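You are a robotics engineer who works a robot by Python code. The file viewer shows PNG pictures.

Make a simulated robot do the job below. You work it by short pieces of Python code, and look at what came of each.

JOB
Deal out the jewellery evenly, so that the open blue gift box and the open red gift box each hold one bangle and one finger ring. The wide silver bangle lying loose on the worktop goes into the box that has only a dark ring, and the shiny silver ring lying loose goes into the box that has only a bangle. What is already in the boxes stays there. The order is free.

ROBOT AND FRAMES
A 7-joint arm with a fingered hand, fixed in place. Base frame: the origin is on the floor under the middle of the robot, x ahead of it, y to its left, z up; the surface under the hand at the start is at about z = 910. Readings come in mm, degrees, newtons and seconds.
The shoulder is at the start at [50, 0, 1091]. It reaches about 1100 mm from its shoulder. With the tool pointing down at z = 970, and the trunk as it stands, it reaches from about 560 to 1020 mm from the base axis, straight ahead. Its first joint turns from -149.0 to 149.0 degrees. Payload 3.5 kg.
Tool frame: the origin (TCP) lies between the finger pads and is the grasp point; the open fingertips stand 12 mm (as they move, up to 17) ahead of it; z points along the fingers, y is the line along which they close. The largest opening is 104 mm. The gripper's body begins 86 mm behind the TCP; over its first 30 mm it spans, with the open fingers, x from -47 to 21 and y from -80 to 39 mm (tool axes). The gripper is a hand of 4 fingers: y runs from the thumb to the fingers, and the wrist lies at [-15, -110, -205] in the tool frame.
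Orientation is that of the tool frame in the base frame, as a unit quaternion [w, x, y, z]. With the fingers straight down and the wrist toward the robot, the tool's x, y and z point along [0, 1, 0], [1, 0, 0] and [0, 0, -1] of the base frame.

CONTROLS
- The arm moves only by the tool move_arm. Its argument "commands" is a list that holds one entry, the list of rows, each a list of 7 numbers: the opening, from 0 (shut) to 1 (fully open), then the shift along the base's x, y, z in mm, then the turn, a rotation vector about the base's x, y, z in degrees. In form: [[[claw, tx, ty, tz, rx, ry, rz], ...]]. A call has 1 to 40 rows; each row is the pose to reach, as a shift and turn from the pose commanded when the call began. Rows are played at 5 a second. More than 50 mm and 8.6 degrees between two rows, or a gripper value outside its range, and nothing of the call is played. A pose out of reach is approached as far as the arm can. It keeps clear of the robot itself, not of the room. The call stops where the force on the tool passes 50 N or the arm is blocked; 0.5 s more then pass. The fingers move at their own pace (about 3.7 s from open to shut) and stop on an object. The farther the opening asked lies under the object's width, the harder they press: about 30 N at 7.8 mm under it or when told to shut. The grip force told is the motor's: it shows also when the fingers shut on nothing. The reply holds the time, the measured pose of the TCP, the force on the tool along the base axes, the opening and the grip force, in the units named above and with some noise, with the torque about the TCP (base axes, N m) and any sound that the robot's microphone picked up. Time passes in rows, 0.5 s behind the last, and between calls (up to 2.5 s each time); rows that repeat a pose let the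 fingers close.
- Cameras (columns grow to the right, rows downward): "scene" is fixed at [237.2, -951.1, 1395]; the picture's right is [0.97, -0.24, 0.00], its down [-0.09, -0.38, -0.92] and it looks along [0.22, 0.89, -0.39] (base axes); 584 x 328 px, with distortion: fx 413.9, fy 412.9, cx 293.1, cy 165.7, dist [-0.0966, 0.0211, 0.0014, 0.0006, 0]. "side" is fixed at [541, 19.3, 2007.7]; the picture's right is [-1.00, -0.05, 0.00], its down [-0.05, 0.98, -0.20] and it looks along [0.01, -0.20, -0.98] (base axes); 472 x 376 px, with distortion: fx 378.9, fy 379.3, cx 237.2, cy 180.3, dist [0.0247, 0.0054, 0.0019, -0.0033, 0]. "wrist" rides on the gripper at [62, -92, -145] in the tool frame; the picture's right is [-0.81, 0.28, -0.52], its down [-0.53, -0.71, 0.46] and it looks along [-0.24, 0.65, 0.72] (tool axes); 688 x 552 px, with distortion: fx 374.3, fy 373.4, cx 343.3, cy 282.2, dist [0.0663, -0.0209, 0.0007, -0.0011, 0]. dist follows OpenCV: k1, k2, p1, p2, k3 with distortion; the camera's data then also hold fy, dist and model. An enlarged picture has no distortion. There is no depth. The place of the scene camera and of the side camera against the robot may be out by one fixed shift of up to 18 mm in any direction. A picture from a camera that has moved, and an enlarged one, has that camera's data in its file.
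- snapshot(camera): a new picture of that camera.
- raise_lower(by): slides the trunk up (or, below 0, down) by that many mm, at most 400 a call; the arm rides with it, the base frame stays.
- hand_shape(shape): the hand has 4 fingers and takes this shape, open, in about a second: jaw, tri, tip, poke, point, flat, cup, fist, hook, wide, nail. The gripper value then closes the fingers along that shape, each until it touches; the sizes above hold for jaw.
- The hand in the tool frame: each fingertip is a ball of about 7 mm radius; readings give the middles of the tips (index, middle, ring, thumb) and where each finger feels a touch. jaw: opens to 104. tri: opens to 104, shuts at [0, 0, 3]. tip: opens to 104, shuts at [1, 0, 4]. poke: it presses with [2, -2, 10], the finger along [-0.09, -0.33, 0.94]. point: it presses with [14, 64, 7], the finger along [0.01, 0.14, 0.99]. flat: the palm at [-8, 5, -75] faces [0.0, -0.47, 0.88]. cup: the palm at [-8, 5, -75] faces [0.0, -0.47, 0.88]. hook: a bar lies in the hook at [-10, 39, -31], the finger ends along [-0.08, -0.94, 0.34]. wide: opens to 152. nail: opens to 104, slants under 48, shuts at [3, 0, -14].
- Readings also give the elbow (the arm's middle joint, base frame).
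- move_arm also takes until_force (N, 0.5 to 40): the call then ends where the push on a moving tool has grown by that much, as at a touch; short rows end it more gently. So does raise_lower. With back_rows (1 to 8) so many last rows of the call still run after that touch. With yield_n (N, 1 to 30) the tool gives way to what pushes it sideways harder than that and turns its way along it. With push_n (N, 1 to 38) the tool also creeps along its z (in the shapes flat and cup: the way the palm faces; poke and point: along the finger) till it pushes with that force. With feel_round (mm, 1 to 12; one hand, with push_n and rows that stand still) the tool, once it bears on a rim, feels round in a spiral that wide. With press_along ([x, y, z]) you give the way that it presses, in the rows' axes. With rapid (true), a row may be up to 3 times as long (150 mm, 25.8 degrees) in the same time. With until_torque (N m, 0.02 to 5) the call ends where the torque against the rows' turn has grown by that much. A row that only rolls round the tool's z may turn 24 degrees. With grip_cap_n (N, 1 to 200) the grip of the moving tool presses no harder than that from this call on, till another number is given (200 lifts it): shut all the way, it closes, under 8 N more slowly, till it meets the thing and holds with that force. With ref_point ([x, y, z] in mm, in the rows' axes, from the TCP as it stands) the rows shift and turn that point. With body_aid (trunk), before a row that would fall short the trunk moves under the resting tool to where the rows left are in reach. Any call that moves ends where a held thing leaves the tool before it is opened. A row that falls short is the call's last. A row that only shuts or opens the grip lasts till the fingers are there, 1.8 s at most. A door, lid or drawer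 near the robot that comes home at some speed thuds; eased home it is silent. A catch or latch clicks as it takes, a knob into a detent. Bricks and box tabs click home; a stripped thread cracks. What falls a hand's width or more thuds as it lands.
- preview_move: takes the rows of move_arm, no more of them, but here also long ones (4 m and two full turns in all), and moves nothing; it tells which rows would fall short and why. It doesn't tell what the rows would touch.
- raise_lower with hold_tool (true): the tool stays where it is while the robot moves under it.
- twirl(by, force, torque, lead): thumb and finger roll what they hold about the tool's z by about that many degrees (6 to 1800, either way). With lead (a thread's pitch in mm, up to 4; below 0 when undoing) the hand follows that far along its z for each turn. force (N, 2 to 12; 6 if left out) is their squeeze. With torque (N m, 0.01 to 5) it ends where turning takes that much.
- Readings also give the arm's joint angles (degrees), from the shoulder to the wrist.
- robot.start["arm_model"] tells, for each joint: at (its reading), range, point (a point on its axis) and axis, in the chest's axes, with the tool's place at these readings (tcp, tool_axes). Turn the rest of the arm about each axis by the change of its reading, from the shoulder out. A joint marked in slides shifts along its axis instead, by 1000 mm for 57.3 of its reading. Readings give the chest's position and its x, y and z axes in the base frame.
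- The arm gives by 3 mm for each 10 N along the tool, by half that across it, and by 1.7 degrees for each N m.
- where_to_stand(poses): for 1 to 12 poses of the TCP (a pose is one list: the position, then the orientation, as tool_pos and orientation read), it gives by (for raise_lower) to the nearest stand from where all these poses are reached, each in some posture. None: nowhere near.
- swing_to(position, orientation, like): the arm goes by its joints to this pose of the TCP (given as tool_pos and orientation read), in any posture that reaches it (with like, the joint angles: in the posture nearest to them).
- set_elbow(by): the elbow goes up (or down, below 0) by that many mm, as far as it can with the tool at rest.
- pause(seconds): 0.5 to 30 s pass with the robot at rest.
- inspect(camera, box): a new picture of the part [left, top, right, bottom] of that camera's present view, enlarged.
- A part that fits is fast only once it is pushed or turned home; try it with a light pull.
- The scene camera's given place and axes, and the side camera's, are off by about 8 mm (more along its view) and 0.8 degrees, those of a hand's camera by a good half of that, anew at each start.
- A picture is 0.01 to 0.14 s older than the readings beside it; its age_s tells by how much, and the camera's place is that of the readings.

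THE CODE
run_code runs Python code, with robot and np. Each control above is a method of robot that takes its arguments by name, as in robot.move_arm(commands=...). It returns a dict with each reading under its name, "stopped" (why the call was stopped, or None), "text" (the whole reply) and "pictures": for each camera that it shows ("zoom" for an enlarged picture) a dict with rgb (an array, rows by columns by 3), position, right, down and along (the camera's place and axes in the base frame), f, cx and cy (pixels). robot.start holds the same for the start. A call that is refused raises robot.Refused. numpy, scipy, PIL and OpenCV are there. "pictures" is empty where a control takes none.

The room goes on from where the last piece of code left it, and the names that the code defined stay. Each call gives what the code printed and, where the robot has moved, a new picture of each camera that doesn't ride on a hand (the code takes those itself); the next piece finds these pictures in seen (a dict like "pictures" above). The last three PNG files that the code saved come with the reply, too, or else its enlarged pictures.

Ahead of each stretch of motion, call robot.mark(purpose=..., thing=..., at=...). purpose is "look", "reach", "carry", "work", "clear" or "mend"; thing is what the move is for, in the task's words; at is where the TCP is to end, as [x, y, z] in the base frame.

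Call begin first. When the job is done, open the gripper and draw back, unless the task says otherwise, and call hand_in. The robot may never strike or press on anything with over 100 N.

Request:
begin()

```text
The code runs in /workdir/runs/start0.
t: 0.0
tool_pos: [390.0, -343.0, 1171.6]
orientation: [0.0, 0.707, 0.707, 0.0]
force: [-0.2, -0.2, 0.8]
moment: [0.0, -0.01, 0.0]
grip_width: 104.0
grasp_force: 0.0
shape: jaw
fingertips: [[5.9, 58.4, 3.0], [-11.3, 58.7, 3.8], [-28.3, 59.7, -0.1], [-0.2, -58.2, 1.9]]
joint angles: [57.3, 123.9, 3.3, 3.3, 31.0, -100.1, -45.2]
elbow: [234.5, -287.3, 1320.9]
trunk travel left (down, up): [-576.0, 134.0]
chest position: [-1.2, -0.8, 1090.4]
chest axes: [[1.0, 0.0004, 0.0008], [-0.0004, 1.0, 0.0001], [-0.0008, -0.0001, 1.0]]
at 0 s; pictures: scene, side
```

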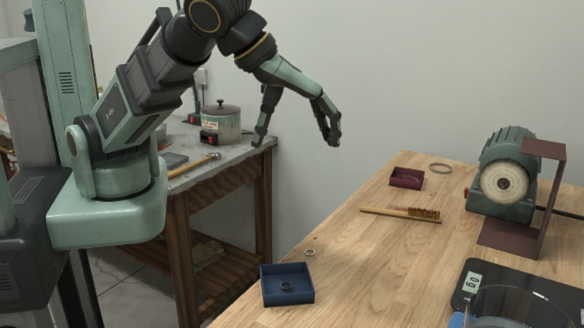

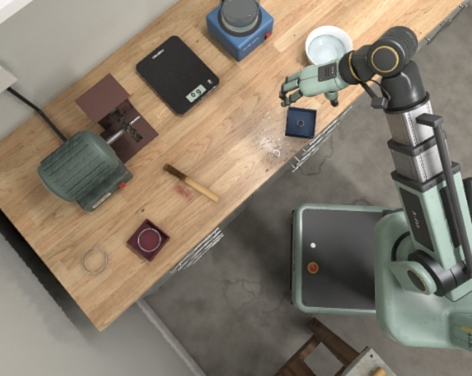

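```python
import cv2, numpy as np
from PIL import Image
print(robot.start.keys())
print(robot.start['arm_model'])
for k,v in robot.start['pictures'].items():
    print(k,{a:b for a,b in v.items() if a!='rgb'})
Z={}
def insp(name,cam,box):
    r=robot.inspect(camera=cam,box=box)
    p=r['pictures']['zoom']; Z[name]=p
    Image.fromarray(p['rgb']).save(name+'.png')
    print(name,p['rgb'].shape,{a:b for a,b in p.items() if a!='rgb'})
    return p
insp('s_blue','scene',[245,235,345,315])
insp('s_red','scene',[375,145,475,205])
insp('t_red','side',[70,205,180,290])
```

```text
dict_keys(['stopped', 'text', 't', 'tool_pos', 'orientation', 'force', 'moment', 'grip_width', 'grasp_force', 'shape', 'fingertips', 'joint angles', 'elbow', 'trunk travel left (down, up)', 'chest position', 'chest axes', 'pictures', 'arm_model'])
{'at': [57.3, 123.9, 3.25, 3.25, 30.95, -100.12, -45.22], 'range': [[-147.0, 147.0], [38.0, 138.0], [0.0, 14.0], [0.0, 14.0], [-164.0, 164.0], [-115.0, 115.0], [-172.0, 172.0]], 'point': [[50.7, 0.1, -129.4], [50.8, 0.1, 0.6], [202.0, -235.1, 188.3], [236.4, -288.7, 231.1], [236.4, -288.7, 231.1], [281.3, -358.5, 286.9], [320.4, -358.5, 234.9]], 'axis': [[-0.0008, -0.0001, -1.0], [-0.8415, -0.5402, 0.0007], [0.4488, -0.6984, 0.5575], [0.4488, -0.6984, 0.5575], [0.4488, -0.6984, 0.5575], [-0.567, -0.7047, -0.4264], [0.6011, -0.0001, -0.7992]], 'slides': [False, False, True, True, False, False, False], 'tcp': [391.6, -343.6, 81.5], 'tool_axes': [[-0.0003, 1.0, -0.0004], [1.0, 0.0003, -0.0009], [-0.0009, -0.0004, -1.0]]}
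scene {'position': array([ 237.2, -951.1, 1395. ]), 'right': array([ 0.9712, -0.2383,  0.    ]), 'down': array([-0.0933, -0.3805, -0.9201]), 'along': array([ 0.2192,  0.8936, -0.3918]), 'f': 413.9, 'cx': 293.1, 'cy': 165.7, 'fy': 412.9, 'dist': array([-0.0966,  0.0211,  0.0014,  0.0006,  0.    ]), 'model': 'radial', 'age_s': 0.051}
wrist {'position': array([ 298.4, -280.6, 1316.3]), 'right': array([ 0.2749, -0.8098,  0.5182]), 'down': array([-0.7117, -0.5338, -0.4565]), 'along': array([ 0.6464, -0.2433, -0.7232]), 'f': 374.3, 'cx': 343.3, 'cy': 282.2, 'fy': 373.4, 'dist': array([ 0.0663, -0.0209,  0.0007, -0.0011,  0.    ]), 'model': 'radial', 'age_s': 0.034}
side {'position': array([ 541. ,   19.3, 2007.7]), 'right': array([-0.9989, -0.0473,  0.    ]), 'down': array([-0.0464,  0.9792, -0.1977]), 'along': array([ 0.0094, -0.1975, -0.9803]), 'f': 378.9, 'cx': 237.2, 'cy': 180.3, 'fy': 379.3, 'dist': array([ 0.0247,  0.0054,  0.0019, -0.0033,  0.    ]), 'model': 'radial', 'age_s': 0.05}
s_blue (327, 584, 3) {'position': array([ 237.2, -951.1, 1395. ]), 'right': array([ 0.9712, -0.2383,  0.    ]), 'down': array([-0.0933, -0.3805, -0.9201]), 'along': array([ 0.2192,  0.8936, -0.3918]), 'f': 1654.1, 'cx': 284.4, 'cy': -278.2, 'age_s': 0.051}
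s_red (327, 584, 3) {'position': array([ 237.2, -951.1, 1395. ]), 'right': array([ 0.9712, -0.2383,  0.    ]), 'down': array([-0.0933, -0.3805, -0.9201]), 'along': array([ 0.2192,  0.8936, -0.3918]), 'f': 2211.7, 'cx': -422.5, 'cy': 113.6, 'age_s': 0.051}
t_red (376, 472, 3) {'position': array([ 541. ,   19.3, 2007.7]), 'right': array([-0.9989, -0.0473,  0.    ]), 'down': array([-0.0464,  0.9792, -0.1977]), 'along': array([ 0.0094, -0.1975, -0.9803]), 'f': 1642.8, 'cx': 718.1, 'cy': -101.1, 'age_s': 0.05}
at 0 s; pictures: s_blue.png, s_red.png, t_red.png
```

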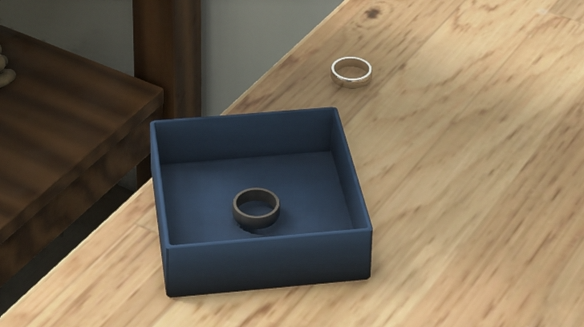

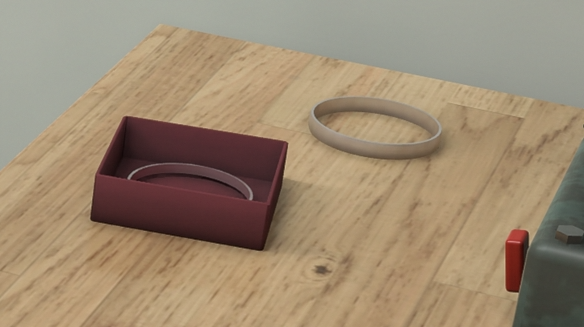

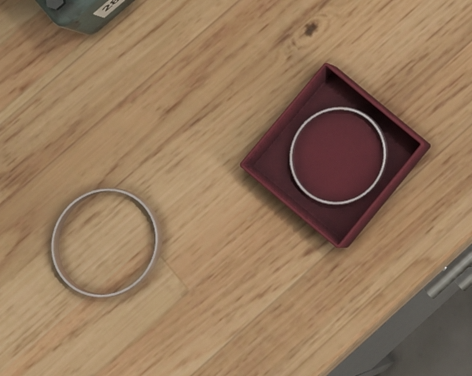

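```python
insp('t_blue','side',[250,95,330,170])
insp('s_ring','scene',[285,235,335,270])
w=robot.snapshot(camera='wrist')['pictures']['wrist']; Z['w0']=w
Image.fromarray(w['rgb']).save('w0.png')
```

```text
t_blue (376, 472, 3) {'position': array([ 541. ,   19.3, 2007.7]), 'right': array([-0.9989, -0.0473,  0.    ]), 'down': array([-0.0464,  0.9792, -0.1977]), 'along': array([ 0.0094, -0.1975, -0.9803]), 'f': 1902.2, 'cx': -29.5, 'cy': 427.9, 'age_s': 0.05}
s_ring (327, 584, 3) {'position': array([ 237.2, -951.1, 1395. ]), 'right': array([ 0.9712, -0.2383,  0.    ]), 'down': array([-0.0933, -0.3805, -0.9201]), 'along': array([ 0.2192,  0.8936, -0.3918]), 'f': 3806.3, 'cx': 135.6, 'cy': -640.2, 'age_s': 0.051}
at 0 s; pictures: t_blue.png, s_ring.png, w0.png
```

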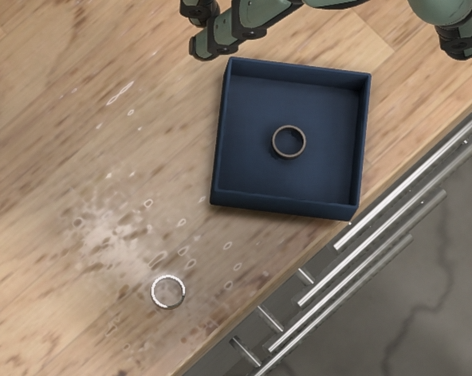

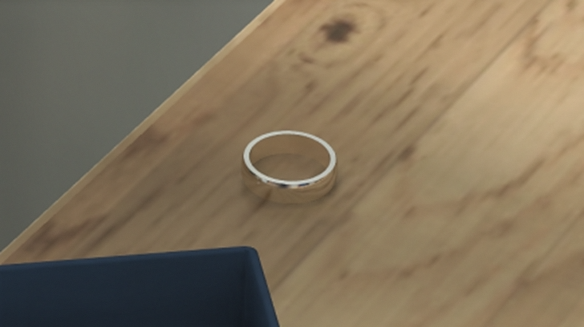

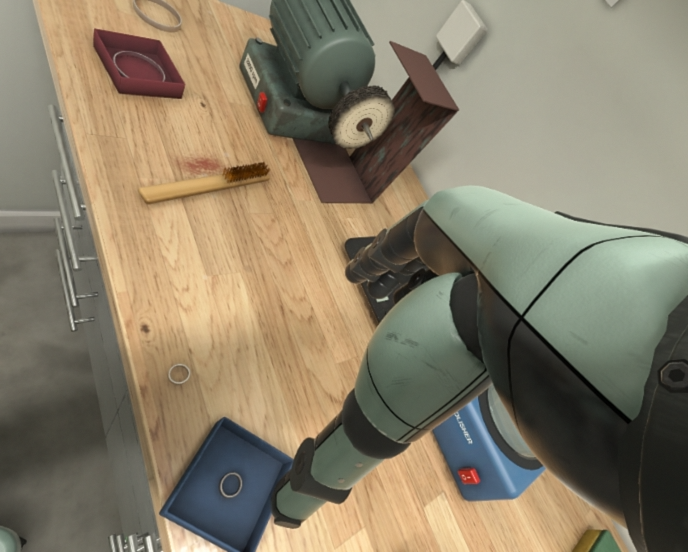

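```python
insp('w_ring','wrist',[125,310,235,400])
insp('w_blue','wrist',[150,410,320,552])
insp('w_red','wrist',[80,0,220,112])
```

```text
w_ring (548, 688, 3) {'position': array([ 298.4, -280.6, 1316.3]), 'right': array([ 0.2749, -0.8098,  0.5182]), 'down': array([-0.7117, -0.5338, -0.4565]), 'along': array([ 0.6464, -0.2433, -0.7232]), 'f': 2293.8, 'cx': 1326.0, 'cy': -166.9, 'age_s': 0.034}
w_blue (548, 688, 3) {'position': array([ 298.4, -280.6, 1316.3]), 'right': array([ 0.2749, -0.8098,  0.5182]), 'down': array([-0.7117, -0.5338, -0.4565]), 'along': array([ 0.6464, -0.2433, -0.7232]), 'f': 1489.8, 'cx': 764.3, 'cy': -497.9, 'age_s': 0.034}
w_red (548, 688, 3) {'position': array([ 298.4, -280.6, 1316.3]), 'right': array([ 0.2749, -0.8098,  0.5182]), 'down': array([-0.7117, -0.5338, -0.4565]), 'along': array([ 0.6464, -0.2433, -0.7232]), 'f': 1883.2, 'cx': 1282.4, 'cy': 1377.7, 'age_s': 0.034}
at 0 s; pictures: w_ring.png, w_blue.png, w_red.png
```

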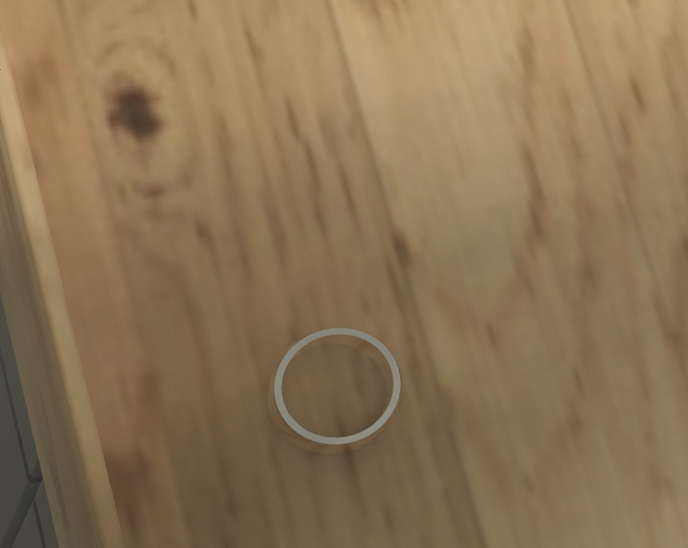

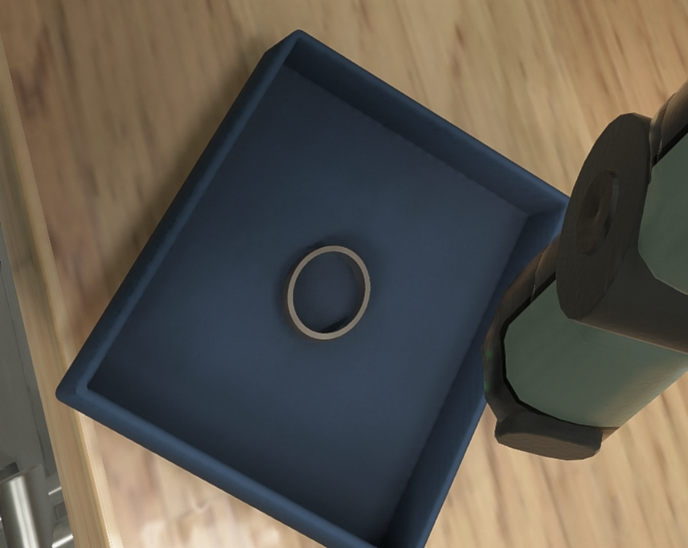

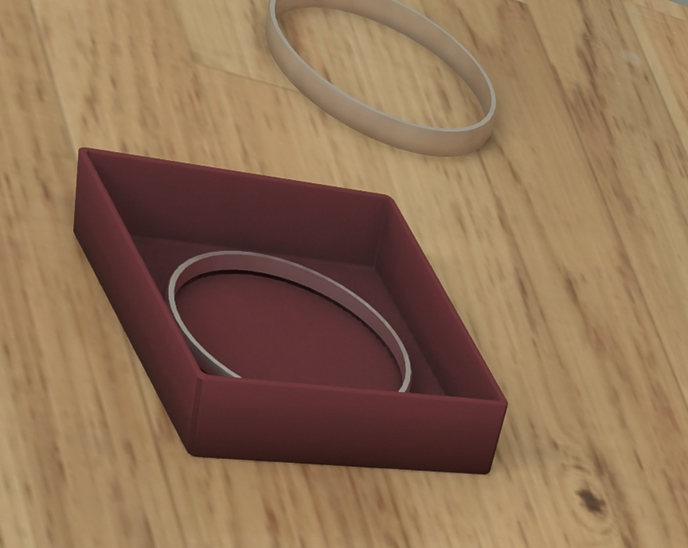

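```python
from scipy.optimize import least_squares
from scipy.spatial.transform import Rotation as Rot
def camR(p): 
    M=np.array([p['right'],p['down'],p['along']],float).T
    u,s,vt=np.linalg.svd(M); return u@vt
def proj(p,X,d=np.zeros(6)):
    R=Rot.from_rotvec(np.radians(d[3:])).as_matrix()@camR(p)
    c=(np.asarray(X,float)-p['position']-d[:3])@R
    x=c[...,0]/c[...,2]; y=c[...,1]/c[...,2]
    if 'dist' in p:
        k1,k2,p1,p2,k3=p['dist']; r2=x*x+y*y; k=1+k1*r2+k2*r2*r2
        x,y=x*k+2*p1*x*y+p2*(r2+2*x*x), y*k+p1*(r2+2*y*y)+2*p2*x*y
    return np.stack([p['f']*x+p['cx'],p.get('fy',p['f'])*y+p['cy']],-1)
def ray(p,uv,d=np.zeros(6)):
    if 'dist' in p:
        K=np.array([[p['f'],0,p['cx']],[0,p['fy'],p['cy']],[0,0,1]])
        x,y=cv2.undistortPoints(np.array([[uv]],float),K,np.array(p['dist']))[0,0]
    else: x,y=(uv[0]-p['cx'])/p['f'],(uv[1]-p['cy'])/p['f']
    R=Rot.from_rotvec(np.radians(d[3:])).as_matrix()@camR(p)
    return p['position']+d[:3],R@np.array([x,y,1])
def onz(p,uv,z,d=np.zeros(6)):
    o,v=ray(p,uv,d); return o+v*(z-o[2])/v[2]
obs={
'ring':{'w_ring':(337.5,386),'t_blue':(168,291.5),'s_ring':(290,158.5)},
'dark':{'w_blue':(328.5,292.5),'t_blue':(289,141),'s_blue':(256,202)},
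'k1':{'w_ring':(135,113),'s_ring':(338,31)},
'k2':{'w_red':(591,500),'s_red':(323,270),'t_red':(310,29)},
'rA':{'w_red':(507,402),'s_red':(269,203),'t_red':(328,64)},
'rB':{'w_red':(198,376),'s_red':(96,175),'t_red':(430,146)},
'rC':{'w_red':(80,149),'s_red':(125,117),'t_red':(343,248)},
'rD':{'w_red':(391,195),'s_red':(287,142),'t_red':(241,165)},
'b1':{'t_blue':(230,57),'s_blue':(372,229)},
'b2':{'t_blue':(372,73),'s_blue':(164,247)},
'b3':{'t_blue':(357,207),'s_blue':(151,121),'w_blue':(76,392)},
'b4':{'t_blue':(212,190),'s_blue':(336,107),'w_blue':(299,30)},
}
for n,o in obs.items():
    print(n,{k:onz(Z[k],uv,910 if n[0]=='k' else 915 if n in('ring','dark') else 940)[:2].round(1).tolist() for k,uv in o.items()})
names=list(obs); ci={'s':0,'t':1,'w':2}
def res(x):
    D=x[:18].reshape(3,6); P=x[18:].reshape(-1,3); r=[]
    for n,X in zip(names,P):
        for k,uv in obs[n].items(): r+=list((proj(Z[k],X,D[ci[k[0]]])-uv)/1.5)
    r+=list(D[0,:3]/11)+list(D[1,:3]/11)+list(D[2,:3]/3)+list(D[:2,3:].ravel()/0.6)+list(D[2,3:]/0.3)
    r.append((P[2,2]-P[3,2])/0.3)
    return np.array(r)
x0=np.r_[np.zeros(18),np.array([onz(Z[list(obs[n])[0]],list(obs[n].values())[0],920) for n in names]).ravel()]
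s=least_squares(res,x0); D=s.x[:18].reshape(3,6); P=dict(zip(names,s.x[18:].reshape(-1,3)))
print(D.round(2),s.cost)
for n in names: print(n,P[n].round(1))
```

```text
ring {'w_ring': [433.7, -289.3], 't_blue': [438.1, -289.0], 's_ring': [433.4, -291.2]}
dark {'w_blue': [366.1, -384.7], 't_blue': [367.5, -386.6], 's_blue': [365.0, -377.6]}
k1 {'w_ring': [460.0, -237.2], 's_ring': [459.9, -238.7]}
k2 {'w_red': [807.1, -105.0], 's_red': [810.5, -116.3], 't_red': [820.8, -99.9]}
rA {'w_red': [783.2, -83.5], 's_red': [787.8, -98.6], 't_red': [799.3, -74.5]}
rB {'w_red': [717.2, -35.6], 's_red': [721.6, -49.3], 't_red': [728.7, -25.0]}
rC {'w_red': [763.8, 28.9], 's_red': [768.9, 14.0], 't_red': [778.7, 41.6]}
rD {'w_red': [830.1, -18.3], 's_red': [834.3, -35.4], 't_red': [848.9, -7.2]}
b1 {'t_blue': [407.4, -428.4], 's_blue': [400.6, -435.1]}
b2 {'t_blue': [322.8, -422.3], 's_blue': [316.3, -425.5]}
b3 {'t_blue': [331.1, -338.5], 's_blue': [324.9, -342.6], 'w_blue': [327.1, -337.9]}
b4 {'t_blue': [416.3, -344.9], 's_blue': [408.2, -352.3], 'w_blue': [409.2, -345.1]}
[[ 2.69 -2.72 -8.2   0.11 -0.79  0.48]
 [ 5.6  -1.33 -3.06  0.08  0.2  -0.32]
 [-0.62  0.3   0.84  0.04 -0.32 -0.04]] 9.253929018195592
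ring [ 437.9 -289.   909.1]
dark [ 367.9 -384.5  914.8]
k1 [ 464.5 -235.9  904.4]
k2 [ 821.4 -100.7  904.3]
rA [802.  -76.3 930.6]
rB [733.  -27.1 930.6]
rC [782.5  40.4 930. ]
rD [851.5  -8.4 930.2]
b1 [ 406.6 -430.3  930.5]
b2 [ 321.3 -423.4  931.2]
b3 [ 329.4 -339.   930.6]
b4 [ 414.2 -346.5  930.2]
at 0 s; pictures: none, as the robot has not moved
```

```python
insp('t_bang','side',[72,242,118,280])
insp('s_bang','scene',[418,152,463,180])
insp('t_red2','side',[122,215,174,267])
def circ(pts):
    pts=np.array(pts)[:,:2]
    A=np.c_[2*pts,np.ones(len(pts))]; b=(pts**2).sum(1)
    c=np.linalg.lstsq(A,b,rcond=None)[0]; r=np.sqrt(c[2]+c[0]**2+c[1]**2)
    return c[:2].round(1),round(2*r,1),(np.linalg.norm(pts-c[:2],axis=1)-r).round(1)
print(circ([onz(Z['w_ring'],uv,909,D[2]) for uv in [(274,388),(401,384),(340,327),(335,445)]]))
print(circ([onz(Z['t_red'],uv,913,D[1]) for uv in [(51,243),(159,242),(106,188),(105,297)]]))
```

```text
t_bang (376, 472, 3) {'position': array([ 541. ,   19.3, 2007.7]), 'right': array([-0.9989, -0.0473,  0.    ]), 'down': array([-0.0464,  0.9792, -0.1977]), 'along': array([ 0.0094, -0.1975, -0.9803]), 'f': 3775.4, 'cx': 1639.1, 'cy': -607.6, 'age_s': 0.05}
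s_bang (327, 584, 3) {'position': array([ 237.2, -951.1, 1395. ]), 'right': array([ 0.9712, -0.2383,  0.    ]), 'down': array([-0.0933, -0.3805, -0.9201]), 'along': array([ 0.2192,  0.8936, -0.3918]), 'f': 4743.2, 'cx': -1418.6, 'cy': 161.1, 'age_s': 0.051}
t_red2 (376, 472, 3) {'position': array([ 541. ,   19.3, 2007.7]), 'right': array([-0.9989, -0.0473,  0.    ]), 'down': array([-0.0464,  0.9792, -0.1977]), 'along': array([ 0.0094, -0.1975, -0.9803]), 'f': 2750.6, 'cx': 879.8, 'cy': -249.8, 'age_s': 0.05}
(array([ 438.1, -289.1]), np.float64(20.1), array([-0., -0.,  0.,  0.]))
(array([940.5,  43.7]), np.float64(69.7), array([ 0.1,  0.1, -0.1, -0.1]))
at 0 s; pictures: t_bang.png, s_bang.png, t_red2.png
```

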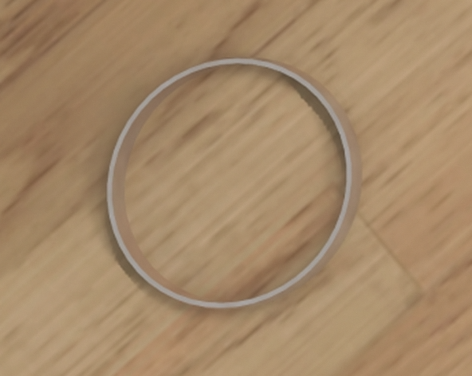

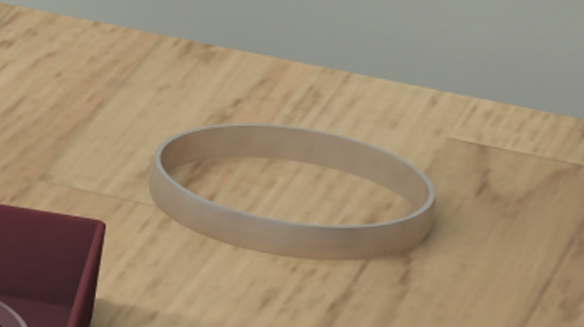

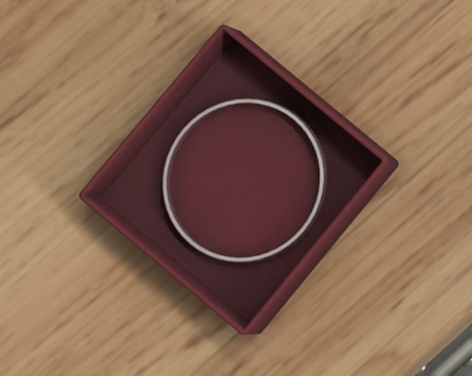

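```python
im=Z['t_bang']['rgb'].astype(int)
m=((im[...,0]-im[...,2])<18)&(im.sum(2)>380)
ys,xs=np.nonzero(m)
pts=np.array([onz(Z['t_bang'],(x,y),913,D[1]) for x,y in zip(xs,ys)])
print(len(pts),circ(pts)[:2],cv2.fitEllipse(pts[:,:2].astype(np.float32)))
im=Z['t_red2']['rgb'].astype(int)
m=((im[...,0]-im[...,2])<25)&(im.sum(2)>400)
ys,xs=np.nonzero(m)
pts=np.array([onz(Z['t_red2'],(x,y),915,D[1]) for x,y in zip(xs,ys)])
print(len(pts),circ(pts)[:2],cv2.fitEllipse(pts[:,:2].astype(np.float32)))
for z in (911,913,915):
    print(z,circ([onz(Z['s_bang'],uv,z,D[0]) for uv in [(153,162),(437,197),(250,124),(340,227),(200,202),(380,148)]]))
# height of the bangle
a=onz(Z['s_bang'],(330,227),913,D[0]); 
for h in (7,8,9,10): print(h,proj(Z['s_bang'],a-[0,0,h],D[0]))
a=onz(Z['s_ring'],(290,186),909,D[0]); 
for h in (3,4,5,6): print(h,proj(Z['s_ring'],a-[0,0,h],D[0]))
# blue inner
for uv in [(299,38),(89,387)]: print(onz(Z['w_blue'],uv,930.5,D[2]))
for z in (906,908,910): print([onz(Z['w_blue'],uv,z,D[2]).round(1) for uv in [(285,65),(528,214)]])
insp('s_dark','scene',[258,255,322,312])
insp('t_blue2','side',[280,102,322,142])
```

```text
2122 (array([940.9,  43.9]), np.float64(67.5)) ((940.8595581054688, 43.92055130004883), (67.45682525634766, 67.58964538574219), 10.403252601623535)
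1745 (array([761.8,   5.8]), np.float64(106.9)) ((769.2880859375, 0.11865091323852539), (59.79399108886719, 151.71336364746094), 53.553367614746094)
911 (array([941.8,  49.6]), np.float64(70.0), array([-0. ,  0.5, -0.3, -0.9,  0.6,  0. ]))
913 (array([938.9,  45.4]), np.float64(69.7), array([-0. ,  0.5, -0.3, -0.9,  0.6,  0. ]))
915 (array([935.9,  41.2]), np.float64(69.4), array([-0. ,  0.5, -0.3, -0.9,  0.6,  0. ]))
7 [325.69908587 252.32009927]
8 [325.08625203 255.92794009]
9 [324.47381267 259.53345859]
10 [323.86176739 263.13665703]
3 [289.59823364 197.73180336]
4 [289.46456564 201.63498416]
5 [289.33102439 205.5344636 ]
6 [289.19760972 209.43024694]
[ 412.27403566 -347.45133269  930.5       ]
[ 331.05476461 -340.90021805  930.5       ]
[array([ 412. , -351.6,  906. ]), array([ 405.6, -428.9,  906. ])]
[array([ 411.5, -351.3,  908. ]), array([ 405.1, -428.2,  908. ])]
[array([ 410.9, -350.9,  910. ]), array([ 404.6, -427.5,  910. ])]
s_dark (327, 584, 3) {'position': array([ 237.2, -951.1, 1395. ]), 'right': array([ 0.9712, -0.2383,  0.    ]), 'down': array([-0.0933, -0.3805, -0.9201]), 'along': array([ 0.2192,  0.8936, -0.3918]), 'f': 2314.7, 'cx': 309.9, 'cy': -502.4, 'age_s': 0.051}
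t_blue2 (376, 472, 3) {'position': array([ 541. ,   19.3, 2007.7]), 'right': array([-0.9989, -0.0473,  0.    ]), 'down': array([-0.0464,  0.9792, -0.1977]), 'along': array([ 0.0094, -0.1975, -0.9803]), 'f': 3565.6, 'cx': -365.3, 'cy': 736.3, 'age_s': 0.05}
at 0 s; pictures: s_dark.png, t_blue2.png
```

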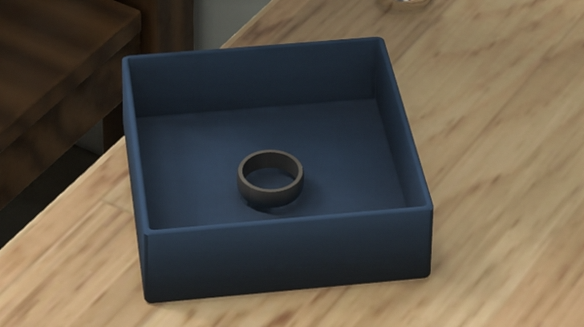

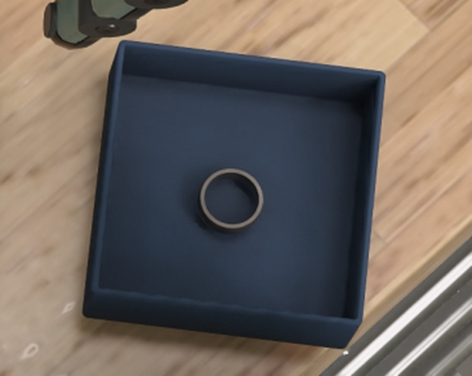

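```python
def quat(yaw):
    R=Rot.from_euler('z',yaw,degrees=True)*Rot.from_matrix(np.array([[0,1,0],[1,0,0],[0,0,-1.]]).T)
    x,y,z,w=R.as_quat(); return [w,x,y,z]
robot.mark(purpose='reach',thing='shiny silver ring',at=[438,-291,910])
r=robot.hand_shape(shape='nail'); print(r['text'])
p0=np.array([390,-343,1171.6])
rows=[[0.3,*(np.array(t)-p0),0,0,y] for t,y in [([438,-291,970],0),([438,-291,900],0),([438,-291,990],0),([792,-18,990],9),([792,-18,905],9),([792,-18,980],9),([941,44,980],9),([941,44,912],9),([941,44,990],9),([368,-384,990],40),([368,-384,915],40)]]
print(robot.preview_move(commands=[rows])['text'])
insp('s_hand','scene',[230,50,360,160])
w=robot.snapshot(camera='wrist')['pictures']['wrist']; Z['w1']=w
Image.fromarray(w['rgb']).save('w1.png')
insp('t_hand','side',[270,55,350,115])
```

```text
t: 0.9
tool_pos: [390.0, -344.0, 1171.8]
orientation: [0.0, 0.707, 0.707, 0.001]
force: [-0.8, 0.1, 0.9]
moment: [-0.02, -0.01, 0.04]
grip_width: 103.3
grasp_force: 0.0
shape: nail
fingertips: [[-0.5, 57.4, 2.8], [-8.6, -3.5, -41.4], [-25.3, -7.0, -49.9], [-0.2, -58.2, 1.9]]
joint angles: [57.3, 123.8, 3.3, 3.3, 31.0, -100.0, -45.3]
elbow: [233.4, -288.3, 1322.5]
trunk travel left (down, up): [-576.0, 134.0]
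chest position: [-1.2, -0.8, 1090.4]
chest axes: [[1.0, 0.0, 0.0008], [0.0, 1.0, 0.0001], [-0.0008, -0.0001, 1.0]]
would fall short: row 10, 11 (row 10: the arm would meet the robot's body; short by 149.0 mm and 6.0 degrees; another posture of the arm reaches the last pose; with body_aid the robot looks for a place from which the rows are in reach)
fingertips at the last pose, as now bent (base frame): [[413.0, -347.0, 913.0], [371.0, -394.0, 958.0], [379.0, -408.0, 966.0], [323.0, -423.0, 914.0]]
s_hand (327, 584, 3) {'position': array([ 237.2, -951.1, 1395. ]), 'right': array([ 0.9712, -0.2383,  0.    ]), 'down': array([-0.0933, -0.3805, -0.9201]), 'along': array([ 0.2192,  0.8936, -0.3918]), 'f': 1213.8, 'cx': 286.4, 'cy': 344.0, 'age_s': 0.08}
t_hand (376, 472, 3) {'position': array([ 541. ,   19.3, 2007.7]), 'right': array([-0.9989, -0.0473,  0.    ]), 'down': array([-0.0464,  0.9792, -0.1977]), 'along': array([ 0.0094, -0.1975, -0.9803]), 'f': 2233.8, 'cx': -193.7, 'cy': 749.4, 'age_s': 0.08}
at 1 s; pictures: scene, side, s_hand.png, w1.png, t_hand.png
```

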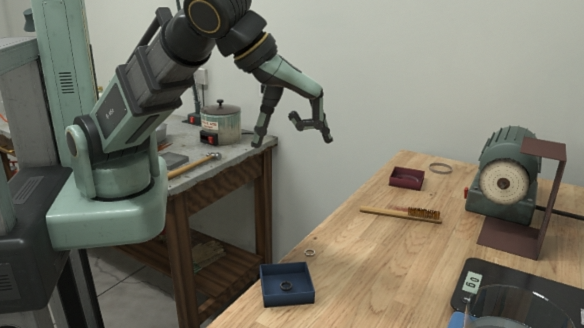

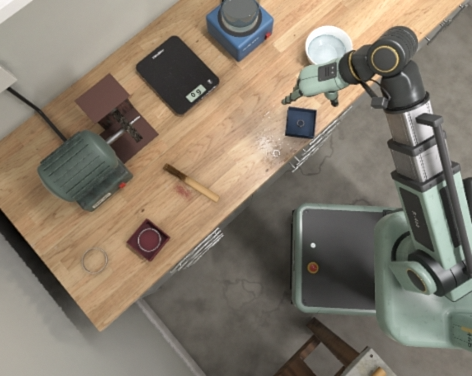

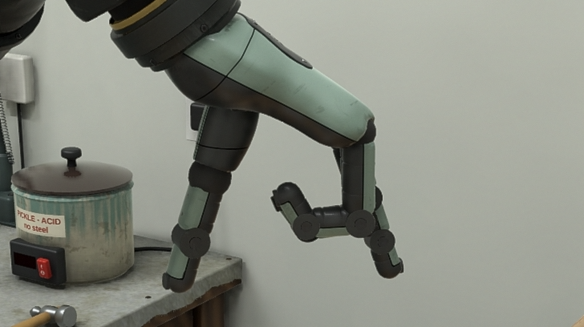

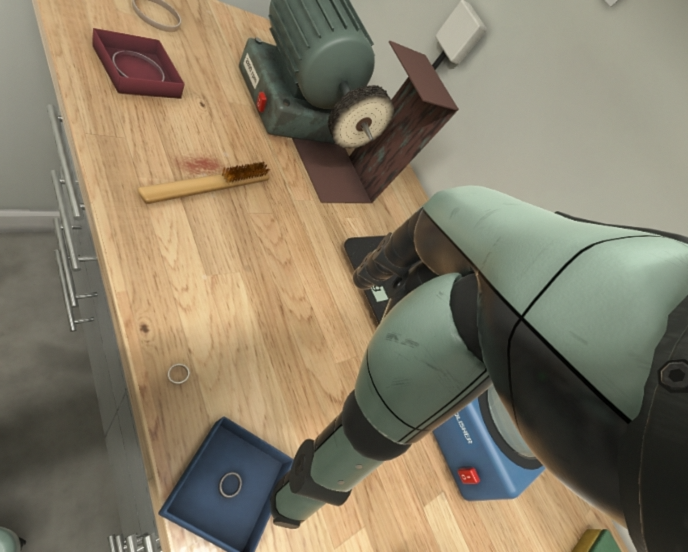

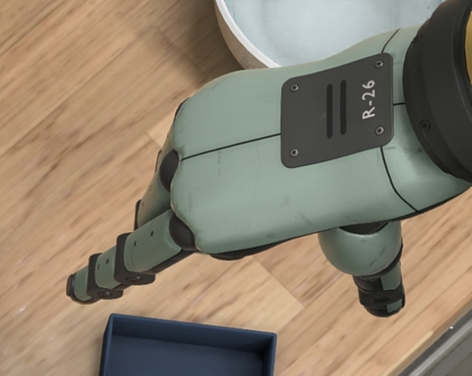

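```python
from scipy.interpolate import CubicSpline, PchipInterpolator
R0=Rot.from_matrix(np.array([[0,1,0],[1,0,0],[0,0,-1.]]).T)
def Rq(q): return Rot.from_quat([q[1],q[2],q[3],q[0]])
def Ryaw(y): return Rot.from_euler('z',y,degrees=True)*R0
cmd={'p':np.array([390,-343,1171.6]),'R':R0,'g':1.0}
def plan(pts,R1=None,g=None,n=None,vmax=38,gfrac=1.0):
    pts=np.array([cmd['p']]+[np.array(p,float) for p in pts])
    R1=cmd['R'] if R1 is None else R1; g=cmd['g'] if g is None else g
    d=np.r_[0,np.cumsum(np.maximum(np.linalg.norm(np.diff(pts,axis=0),axis=1),1e-6))]
    f=PchipInterpolator(d/d[-1],pts)
    rv=(R1*cmd['R'].inv()).as_rotvec(degrees=True)
    if n is None: n=int(max(2,np.ceil(1.57*d[-1]/vmax),np.ceil(1.57*np.linalg.norm(rv)/7)))
    rows=[]
    for i in range(1,n+1):
        s=(1-np.cos(np.pi*i/n))/2
        gi=cmd['g']+(g-cmd['g'])*min(1,i/n/gfrac)
        rows.append([float(gi),*map(float,f(s)-cmd['p']),*map(float,rv*s)])
    return rows,{'p':pts[-1],'R':R1,'g':g}
def go(pts,R1=None,g=None,n=None,vmax=38,gfrac=1.0,**kw):
    global last
    rows,new=plan(pts,R1,g,n,vmax,gfrac)
    last=robot.move_arm(commands=[rows],**kw); cmd.update(new)
    if last['stopped']: cmd['p']=np.array(last['tool_pos'])
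    print(last['text']); return last
def snap(name,cam='wrist'):
    p=robot.snapshot(camera=cam)['pictures'][cam]; Z[name]=p
    Image.fromarray(p['rgb']).save(name+'.png'); return p
def zoomat(name,cam,X,half,d=np.zeros(6)):
    p=robot.snapshot(camera=cam)['pictures'][cam]; H,W=p['rgb'].shape[:2]
    u,v=proj(p,X,d); hv=half*H/W
    box=[int(max(0,u-half)),int(max(0,v-hv)),int(min(W,u+half)),int(min(H,v+hv))]
    q=robot.inspect(camera=cam,box=box)['pictures']['zoom']; Z[name]=q
    Image.fromarray(q['rgb']).save(name+'.png'); return q
robot.mark(purpose='reach',thing='shiny silver ring',at=[438,-291,900])
go([[438,-291,945]],g=0.31,n=14,gfrac=0.85)
snap('w2')
zoomat('w2z','wrist',[438,-289,925],110)
zoomat('s2z','scene',[438,-289,945],70,D[0])
```

```text
t: 4.4
tool_pos: [439.2, -292.7, 945.8]
orientation: [0.0, 0.707, 0.707, 0.001]
force: [0.6, 0.2, 0.2]
moment: [0.01, -0.01, -0.02]
grip_width: 31.5
grasp_force: 0.1
shape: nail
fingertips: [[1.8, 23.6, -14.2], [-8.4, -4.4, -47.1], [-25.5, -7.0, -55.0], [1.1, -23.9, -14.8]]
joint angles: [47.8, 98.1, 0.5, 0.5, 27.8, -73.2, -50.0]
elbow: [260.6, -235.1, 1135.6]
joints allow a turn about the tool's z of: [0.0, -70.0]
trunk travel left (down, up): [-576.0, 134.0]
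chest position: [-1.2, -0.7, 1090.4]
chest axes: [[1.0, 0.0, 0.0007], [0.0, 1.0, 0.0], [-0.0007, 0.0, 1.0]]
at 4 s; pictures: scene, side, w2.png, w2z.png, s2z.png
```

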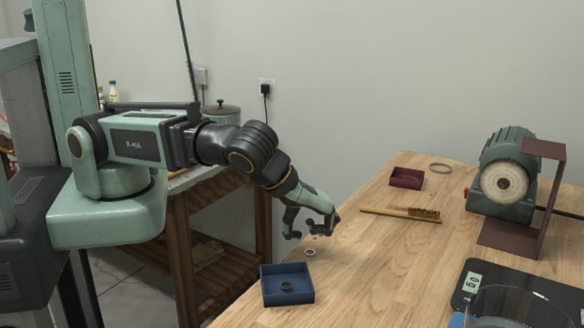

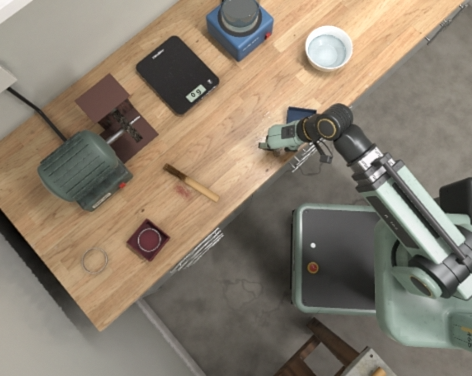

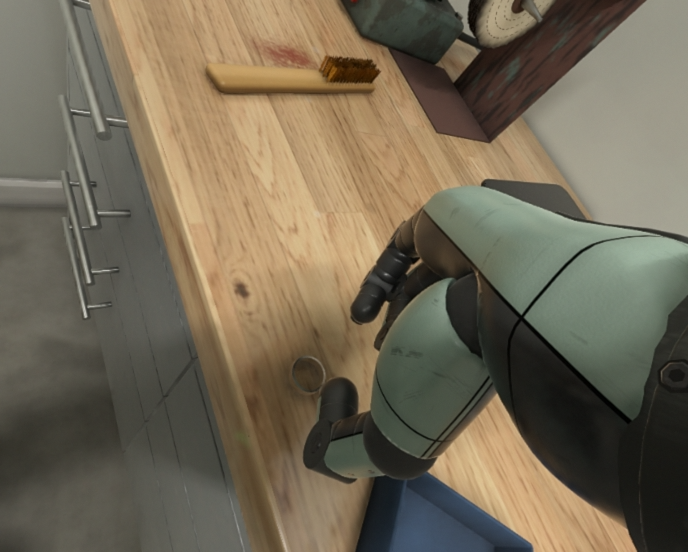

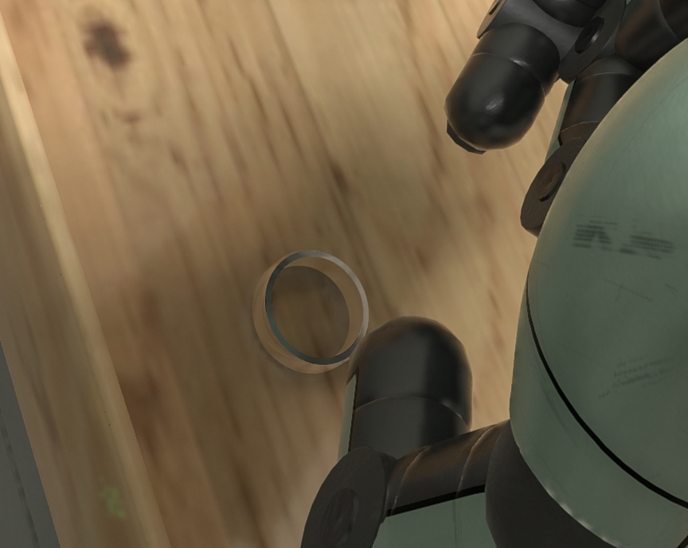

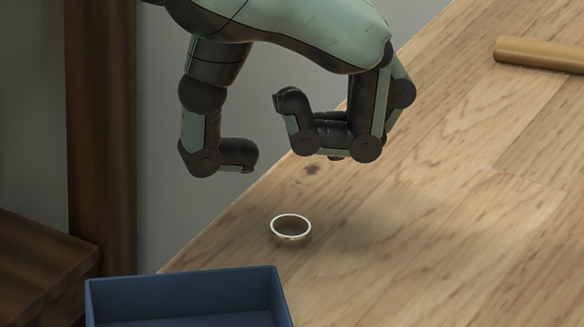

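```python
zoomat('w2r','wrist',[438,-289,907],58,D[2])
zoomat('s2t','scene',[438,-291,960],48,D[0])
zoomat('t2t','side',[438,-291,950],39,D[1])
```

```text
at 4 s; pictures: w2r.png, s2t.png, t2t.png
```

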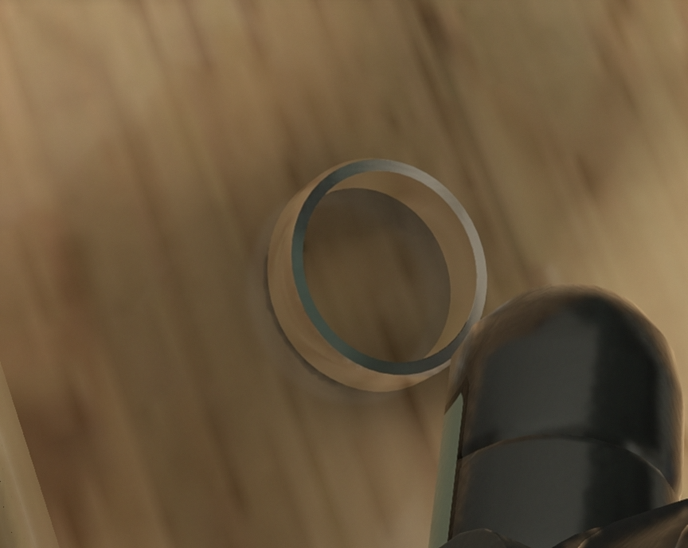

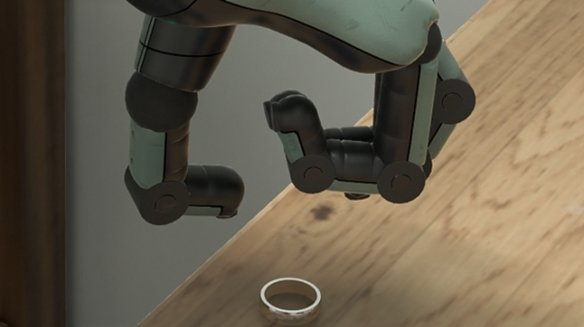

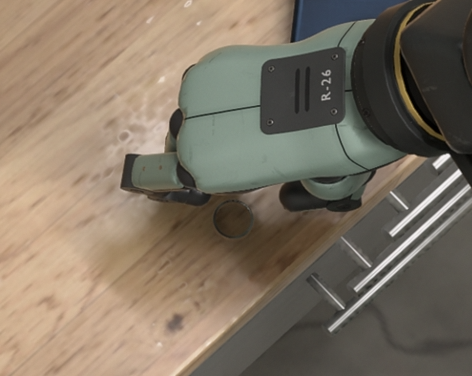

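```python
def tips(r): return np.array(r['tool_pos'])+Rq(r['orientation']).apply(np.array(r['fingertips']))
T=tips(last); print(T.round(1))
for k,d in (('w2z',D[2]),('w2r',D[2]),('s2t',D[0]),('t2t',D[1])): print(k,proj(Z[k],T[[0,3]],d).round(0).tolist(),proj(Z[k],T[[0,3]]).round(0).tolist())
obs['ring']['w2r']=(389.5,266.5); obs['k1']['w2z']=(108,45); obs['k1']['t2t']=(175,323)
known=[('w2z',(413,374),T[3],4),('w2z',(492,105),T[0],4),('s2t',(221,189),T[3],2),('t2t',(294,196),T[3],2)]
def dcam(k,D):
    # wrist error is kept in the camera's own axes
    if k[0]!='w': return D[ci[k[0]]]
    R=camR(Z[k]); return np.r_[R@D[2,:3],R@D[2,3:]]
extra=[]
def ba():
    global D,P,names
    names=list(obs)
    def res(x):
        D=x[:18].reshape(3,6); PP=dict(zip(names,x[18:].reshape(-1,3))); r=[]
        for n,X in PP.items():
            for k,uv in obs[n].items():
                sg=max(1.5,0.4*Z[k]['f']/np.linalg.norm(X-Z[k]['position']))
                r+=list((proj(Z[k],X,dcam(k,D))-uv)/sg)
        for k,uv,X,sg in known: r+=list((proj(Z[k],X,dcam(k,D))-uv)/sg)
        r+=list(D[0,:3]/11)+list(D[1,:3]/11)+list(D[2,:3]/3.5)+list(D[:2,3:].ravel()/0.6)+list(D[2,3:]/0.35)
        r.append((PP['k1'][2]-PP['k2'][2])/0.3)
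        for f in extra: r.append(f(PP))
        return np.array(r)
    x0=np.r_[np.zeros(18),np.array([onz(Z[list(obs[n])[0]],list(obs[n].values())[0],920) for n in names]).ravel()]
    s=least_squares(res,x0); D=s.x[:18].reshape(3,6); P=dict(zip(names,s.x[18:].reshape(-1,3)))
    print(D.round(2),s.cost)
    for n in names: print(n,P[n].round(1))
    for k,uv,X,sg in known: print(k,(proj(Z[k],X,dcam(k,D))-uv).round(1))
ba()
for h in (4,4.5,5,5.5): print(h,proj(Z['w2r'],P['ring']-[0,0,h],dcam('w2r',D))-proj(Z['w2r'],P['ring'],dcam('w2r',D)))
```

```text
[[ 462.8 -290.9  960. ]
 [ 434.7 -301.2  992.9]
 [ 432.1 -318.3 1000.8]
 [ 415.3 -291.6  960.6]]
w2z [[507.0, 87.0], [431.0, 360.0]] [[510.0, 82.0], [434.0, 356.0]]
w2r [[747.0, -149.0], [604.0, 366.0]] [[754.0, -159.0], [610.0, 358.0]]
s2t [[370.0, 158.0], [230.0, 174.0]] [[379.0, 167.0], [239.0, 186.0]]
t2t [[192.0, 184.0], [292.0, 187.0]] [[190.0, 187.0], [291.0, 190.0]]
[[ 5.39  3.13 -4.9  -0.01 -0.88  0.42]
 [ 4.02 -6.35 -6.02  0.08  0.06 -0.33]
 [ 1.2  -1.64 -1.09  0.43  0.55  0.04]] 11.52865688244226
ring [ 439.9 -291.1  916.3]
dark [ 370.7 -385.4  921.9]
k1 [ 466.3 -238.6  911.6]
k2 [ 820.1 -104.7  911.5]
rA [800.8 -80.5 937.6]
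rB [732.3 -31.8 937.1]
rC [781.5  35.1 936.4]
rD [849.9 -13.2 937. ]
b1 [ 408.8 -430.9  937.7]
b2 [ 324.3 -424.   938.2]
b3 [ 332.6 -340.3  937.5]
b4 [ 416.4 -347.8  937.2]
w2z [0.2 1.5]
w2z [-1.1 -4.2]
s2t [0.  0.6]
t2t [ 0.7 -1. ]
4 [-19.95148466  12.46316064]
4.5 [-22.40624544  13.99658427]
5 [-24.85245239  15.52466454]
5.5 [-27.29015013  17.04742934]
at 4 s; pictures: none, as the robot has not moved
```

```python
robot.mark(purpose='reach',thing='shiny silver ring',at=[440,-292,922])
r=robot.hand_shape(shape='tip'); print(r['text'])
cmd['g']=r['grip_width']/104 if r['grip_width']<100 else 1.0
go([[439,-290.5,928]],g=0.30,n=13 if cmd['g']>0.6 else 4,gfrac=0.85)
T=tips(last); print(T.round(1))
zoomat('w3z','wrist',[440,-291,916],90,dcam('w2',D))
zoomat('s3z','scene',[440,-291,940],48,D[0])
zoomat('t3z','side',[440,-291,920],39,D[1])
for k in ('w3z','s3z','t3z'): print(k,proj(Z[k],np.r_[T[[0,3]],[P['ring']]],dcam(k,D)).round(0).tolist())
```

```text
t: 5.3
tool_pos: [439.2, -292.7, 945.9]
orientation: [0.0, 0.707, 0.707, 0.001]
force: [-0.2, 0.5, 0.2]
moment: [-0.02, 0.0, 0.03]
grip_width: 93.0
grasp_force: 0.0
shape: tip
fingertips: [[0.3, 59.0, 2.0], [-8.7, -3.6, -47.0], [-25.5, -7.0, -55.0], [0.7, -59.7, 1.7]]
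joint angles: [47.8, 98.1, 0.5, 0.5, 27.8, -73.3, -50.0]
elbow: [260.6, -235.1, 1135.6]
trunk travel left (down, up): [-576.0, 134.0]
chest position: [-1.2, -0.7, 1090.4]
chest axes: [[1.0, 0.0, 0.0007], [0.0, 1.0, 0.0], [-0.0007, 0.0, 1.0]]
t: 9.1
tool_pos: [438.9, -290.0, 929.2]
orientation: [0.0, 0.707, 0.707, 0.001]
force: [0.0, 0.2, 0.6]
moment: [0.01, 0.0, 0.0]
grip_width: 30.4
grasp_force: 0.1
shape: tip
fingertips: [[-0.3, 21.8, 4.0], [-9.4, -4.2, -46.8], [-25.5, -7.0, -55.0], [-0.3, -23.5, 2.7]]
joint angles: [47.7, 95.9, 0.5, 0.5, 28.0, -71.3, -51.0]
elbow: [261.2, -230.9, 1125.4]
joints allow a turn about the tool's z of: [0.0, -80.0]
trunk travel left (down, up): [-576.0, 134.0]
chest position: [-1.2, -0.7, 1090.4]
chest axes: [[1.0, 0.0, 0.0007], [0.0, 1.0, 0.0], [-0.0007, 0.0, 1.0]]
[[ 460.7 -290.3  925.2]
 [ 434.6 -299.5  976. ]
 [ 431.8 -315.6  984.2]
 [ 415.4 -290.3  926.5]]
w3z [[420.0, 128.0], [323.0, 426.0], [348.0, 279.0]]
s3z [[351.0, 197.0], [218.0, 211.0], [291.0, 229.0]]
t3z [[198.0, 190.0], [291.0, 193.0], [239.0, 195.0]]
at 9 s; pictures: scene, side, w3z.png, s3z.png, t3z.png
```

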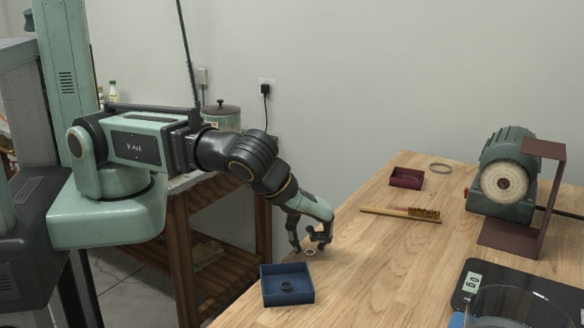

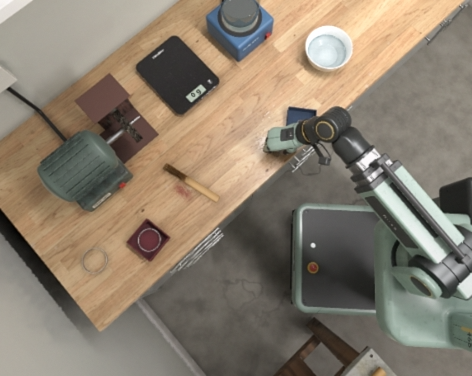

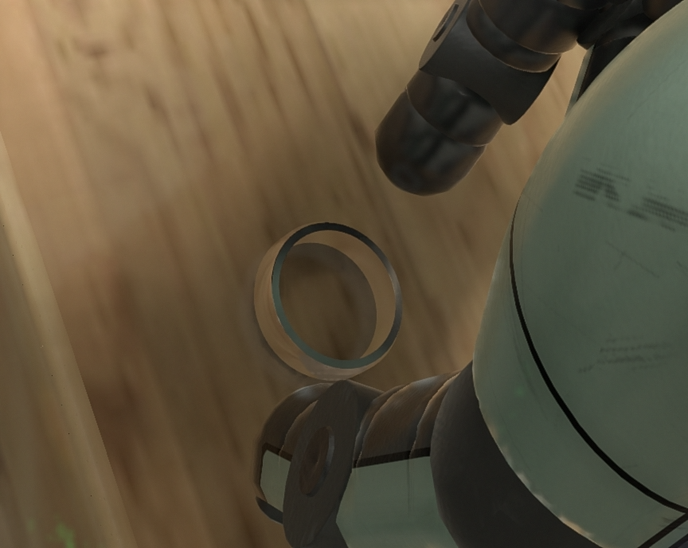

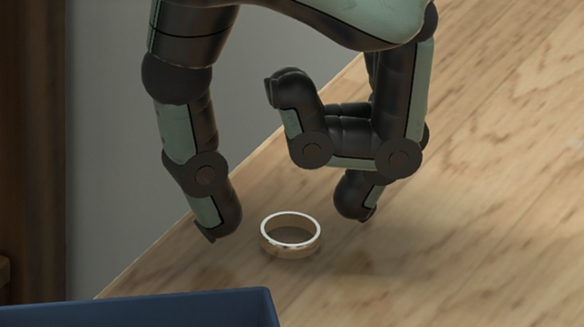

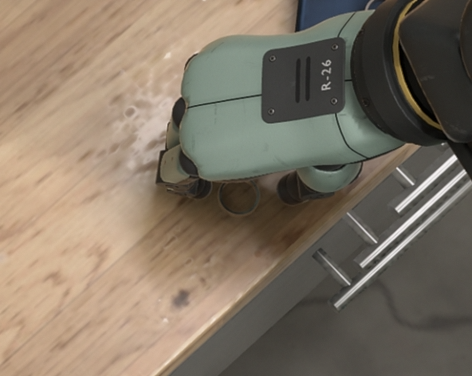

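```python
def tri(o):
    A=np.zeros((3,3)); b=np.zeros(3)
    for k,uv in o.items():
        c,v=ray(Z[k],uv,dcam(k,D)); v=v/np.linalg.norm(v); M=np.eye(3)-np.outer(v,v); A+=M; b+=M@c
    return np.linalg.solve(A,b)
a=tri({'w3z':(425,145),'s3z':(355,198),'t3z':(198,185)})
b=tri({'w3z':(320,443),'s3z':(219,214),'t3z':(291,187.5)})
c=tri({'w3z':(337,295.5),'s3z':(290.5,228),'t3z':(238.5,194)})
print(a,b,c,c-(a+b)/2)
for i in range(4):
    r=robot.snapshot(camera='wrist'); print(r['text'][:400], r['pictures']['wrist']['position'])
```

```text
[ 460.49328516 -292.35477215  925.22609772] [ 414.94031813 -292.0701604   925.70019178] [ 439.24926869 -291.19082493  915.67479225] [ 1.53246705  1.02164135 -9.78835251]
taken [ 344.8 -229.1 1073.3]
taken [ 344.8 -229.1 1073.3]
taken [ 344.8 -229.1 1073.3]
taken [ 344.8 -229.1 1073.3]
at 9 s; pictures: none, as the robot has not moved
```

```python
rows=[[0.30,1.0,0.7,-2.5,0,0,0],[0.30,1.5,1.0,-4.5,0,0,0]]+[[0.30,1.5,1.0,-z,0,0,0] for z in (5.5,6.5,7.3,8,8.7,9.4,10.1,10.8)]
last=robot.move_arm(commands=[rows],until_force=2.0,grip_cap_n=5); print(last['text'],last['stopped'])
T=tips(last); print(T.round(1))
zoomat('w4z','wrist',[440,-291,916],90,dcam('w2',D))
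zoomat('s4z','scene',[440,-291,930],48,D[0])
zoomat('t4z','side',[440,-291,920],39,D[1])
```

```text
t: 10.9
tool_pos: [439.6, -291.2, 922.6]
orientation: [0.0, 0.707, 0.707, 0.0]
force: [-0.9, 0.6, 0.9]
moment: [-0.01, 0.05, 0.01]
grip_width: 30.8
grasp_force: 0.1
shape: tip
fingertips: [[-0.3, 21.8, 4.0], [-9.4, -4.2, -46.8], [-25.5, -7.0, -55.0], [-0.3, -23.5, 2.7]]
touch: [-, -, -, [4.8, -28.3, 12.5]]
joint angles: [47.4, 95.1, 0.5, 0.5, 28.0, -70.5, -51.1]
elbow: [263.0, -231.4, 1121.5]
joints allow a turn about the tool's z of: [0.0, -80.0]
trunk travel left (down, up): [-576.0, 134.0]
chest position: [-1.2, -0.7, 1090.4]
chest axes: [[1.0, 0.0, 0.0008], [0.0, 1.0, 0.0], [-0.0008, 0.0, 1.0]]
stopped in row 7: the force on the tool changed by as much as was asked; the commanded pose now lies on the row's line, as far along as the tool got stopped in row 7: the force on the tool changed by as much as was asked; the commanded pose now lies on the row's line, as far along as the tool got
[[ 461.4 -291.5  918.6]
 [ 435.4 -300.6  969.4]
 [ 432.6 -316.7  977.6]
 [ 416.1 -291.5  919.9]]
at 11 s; pictures: scene, side, w4z.png, s4z.png, t4z.png
```

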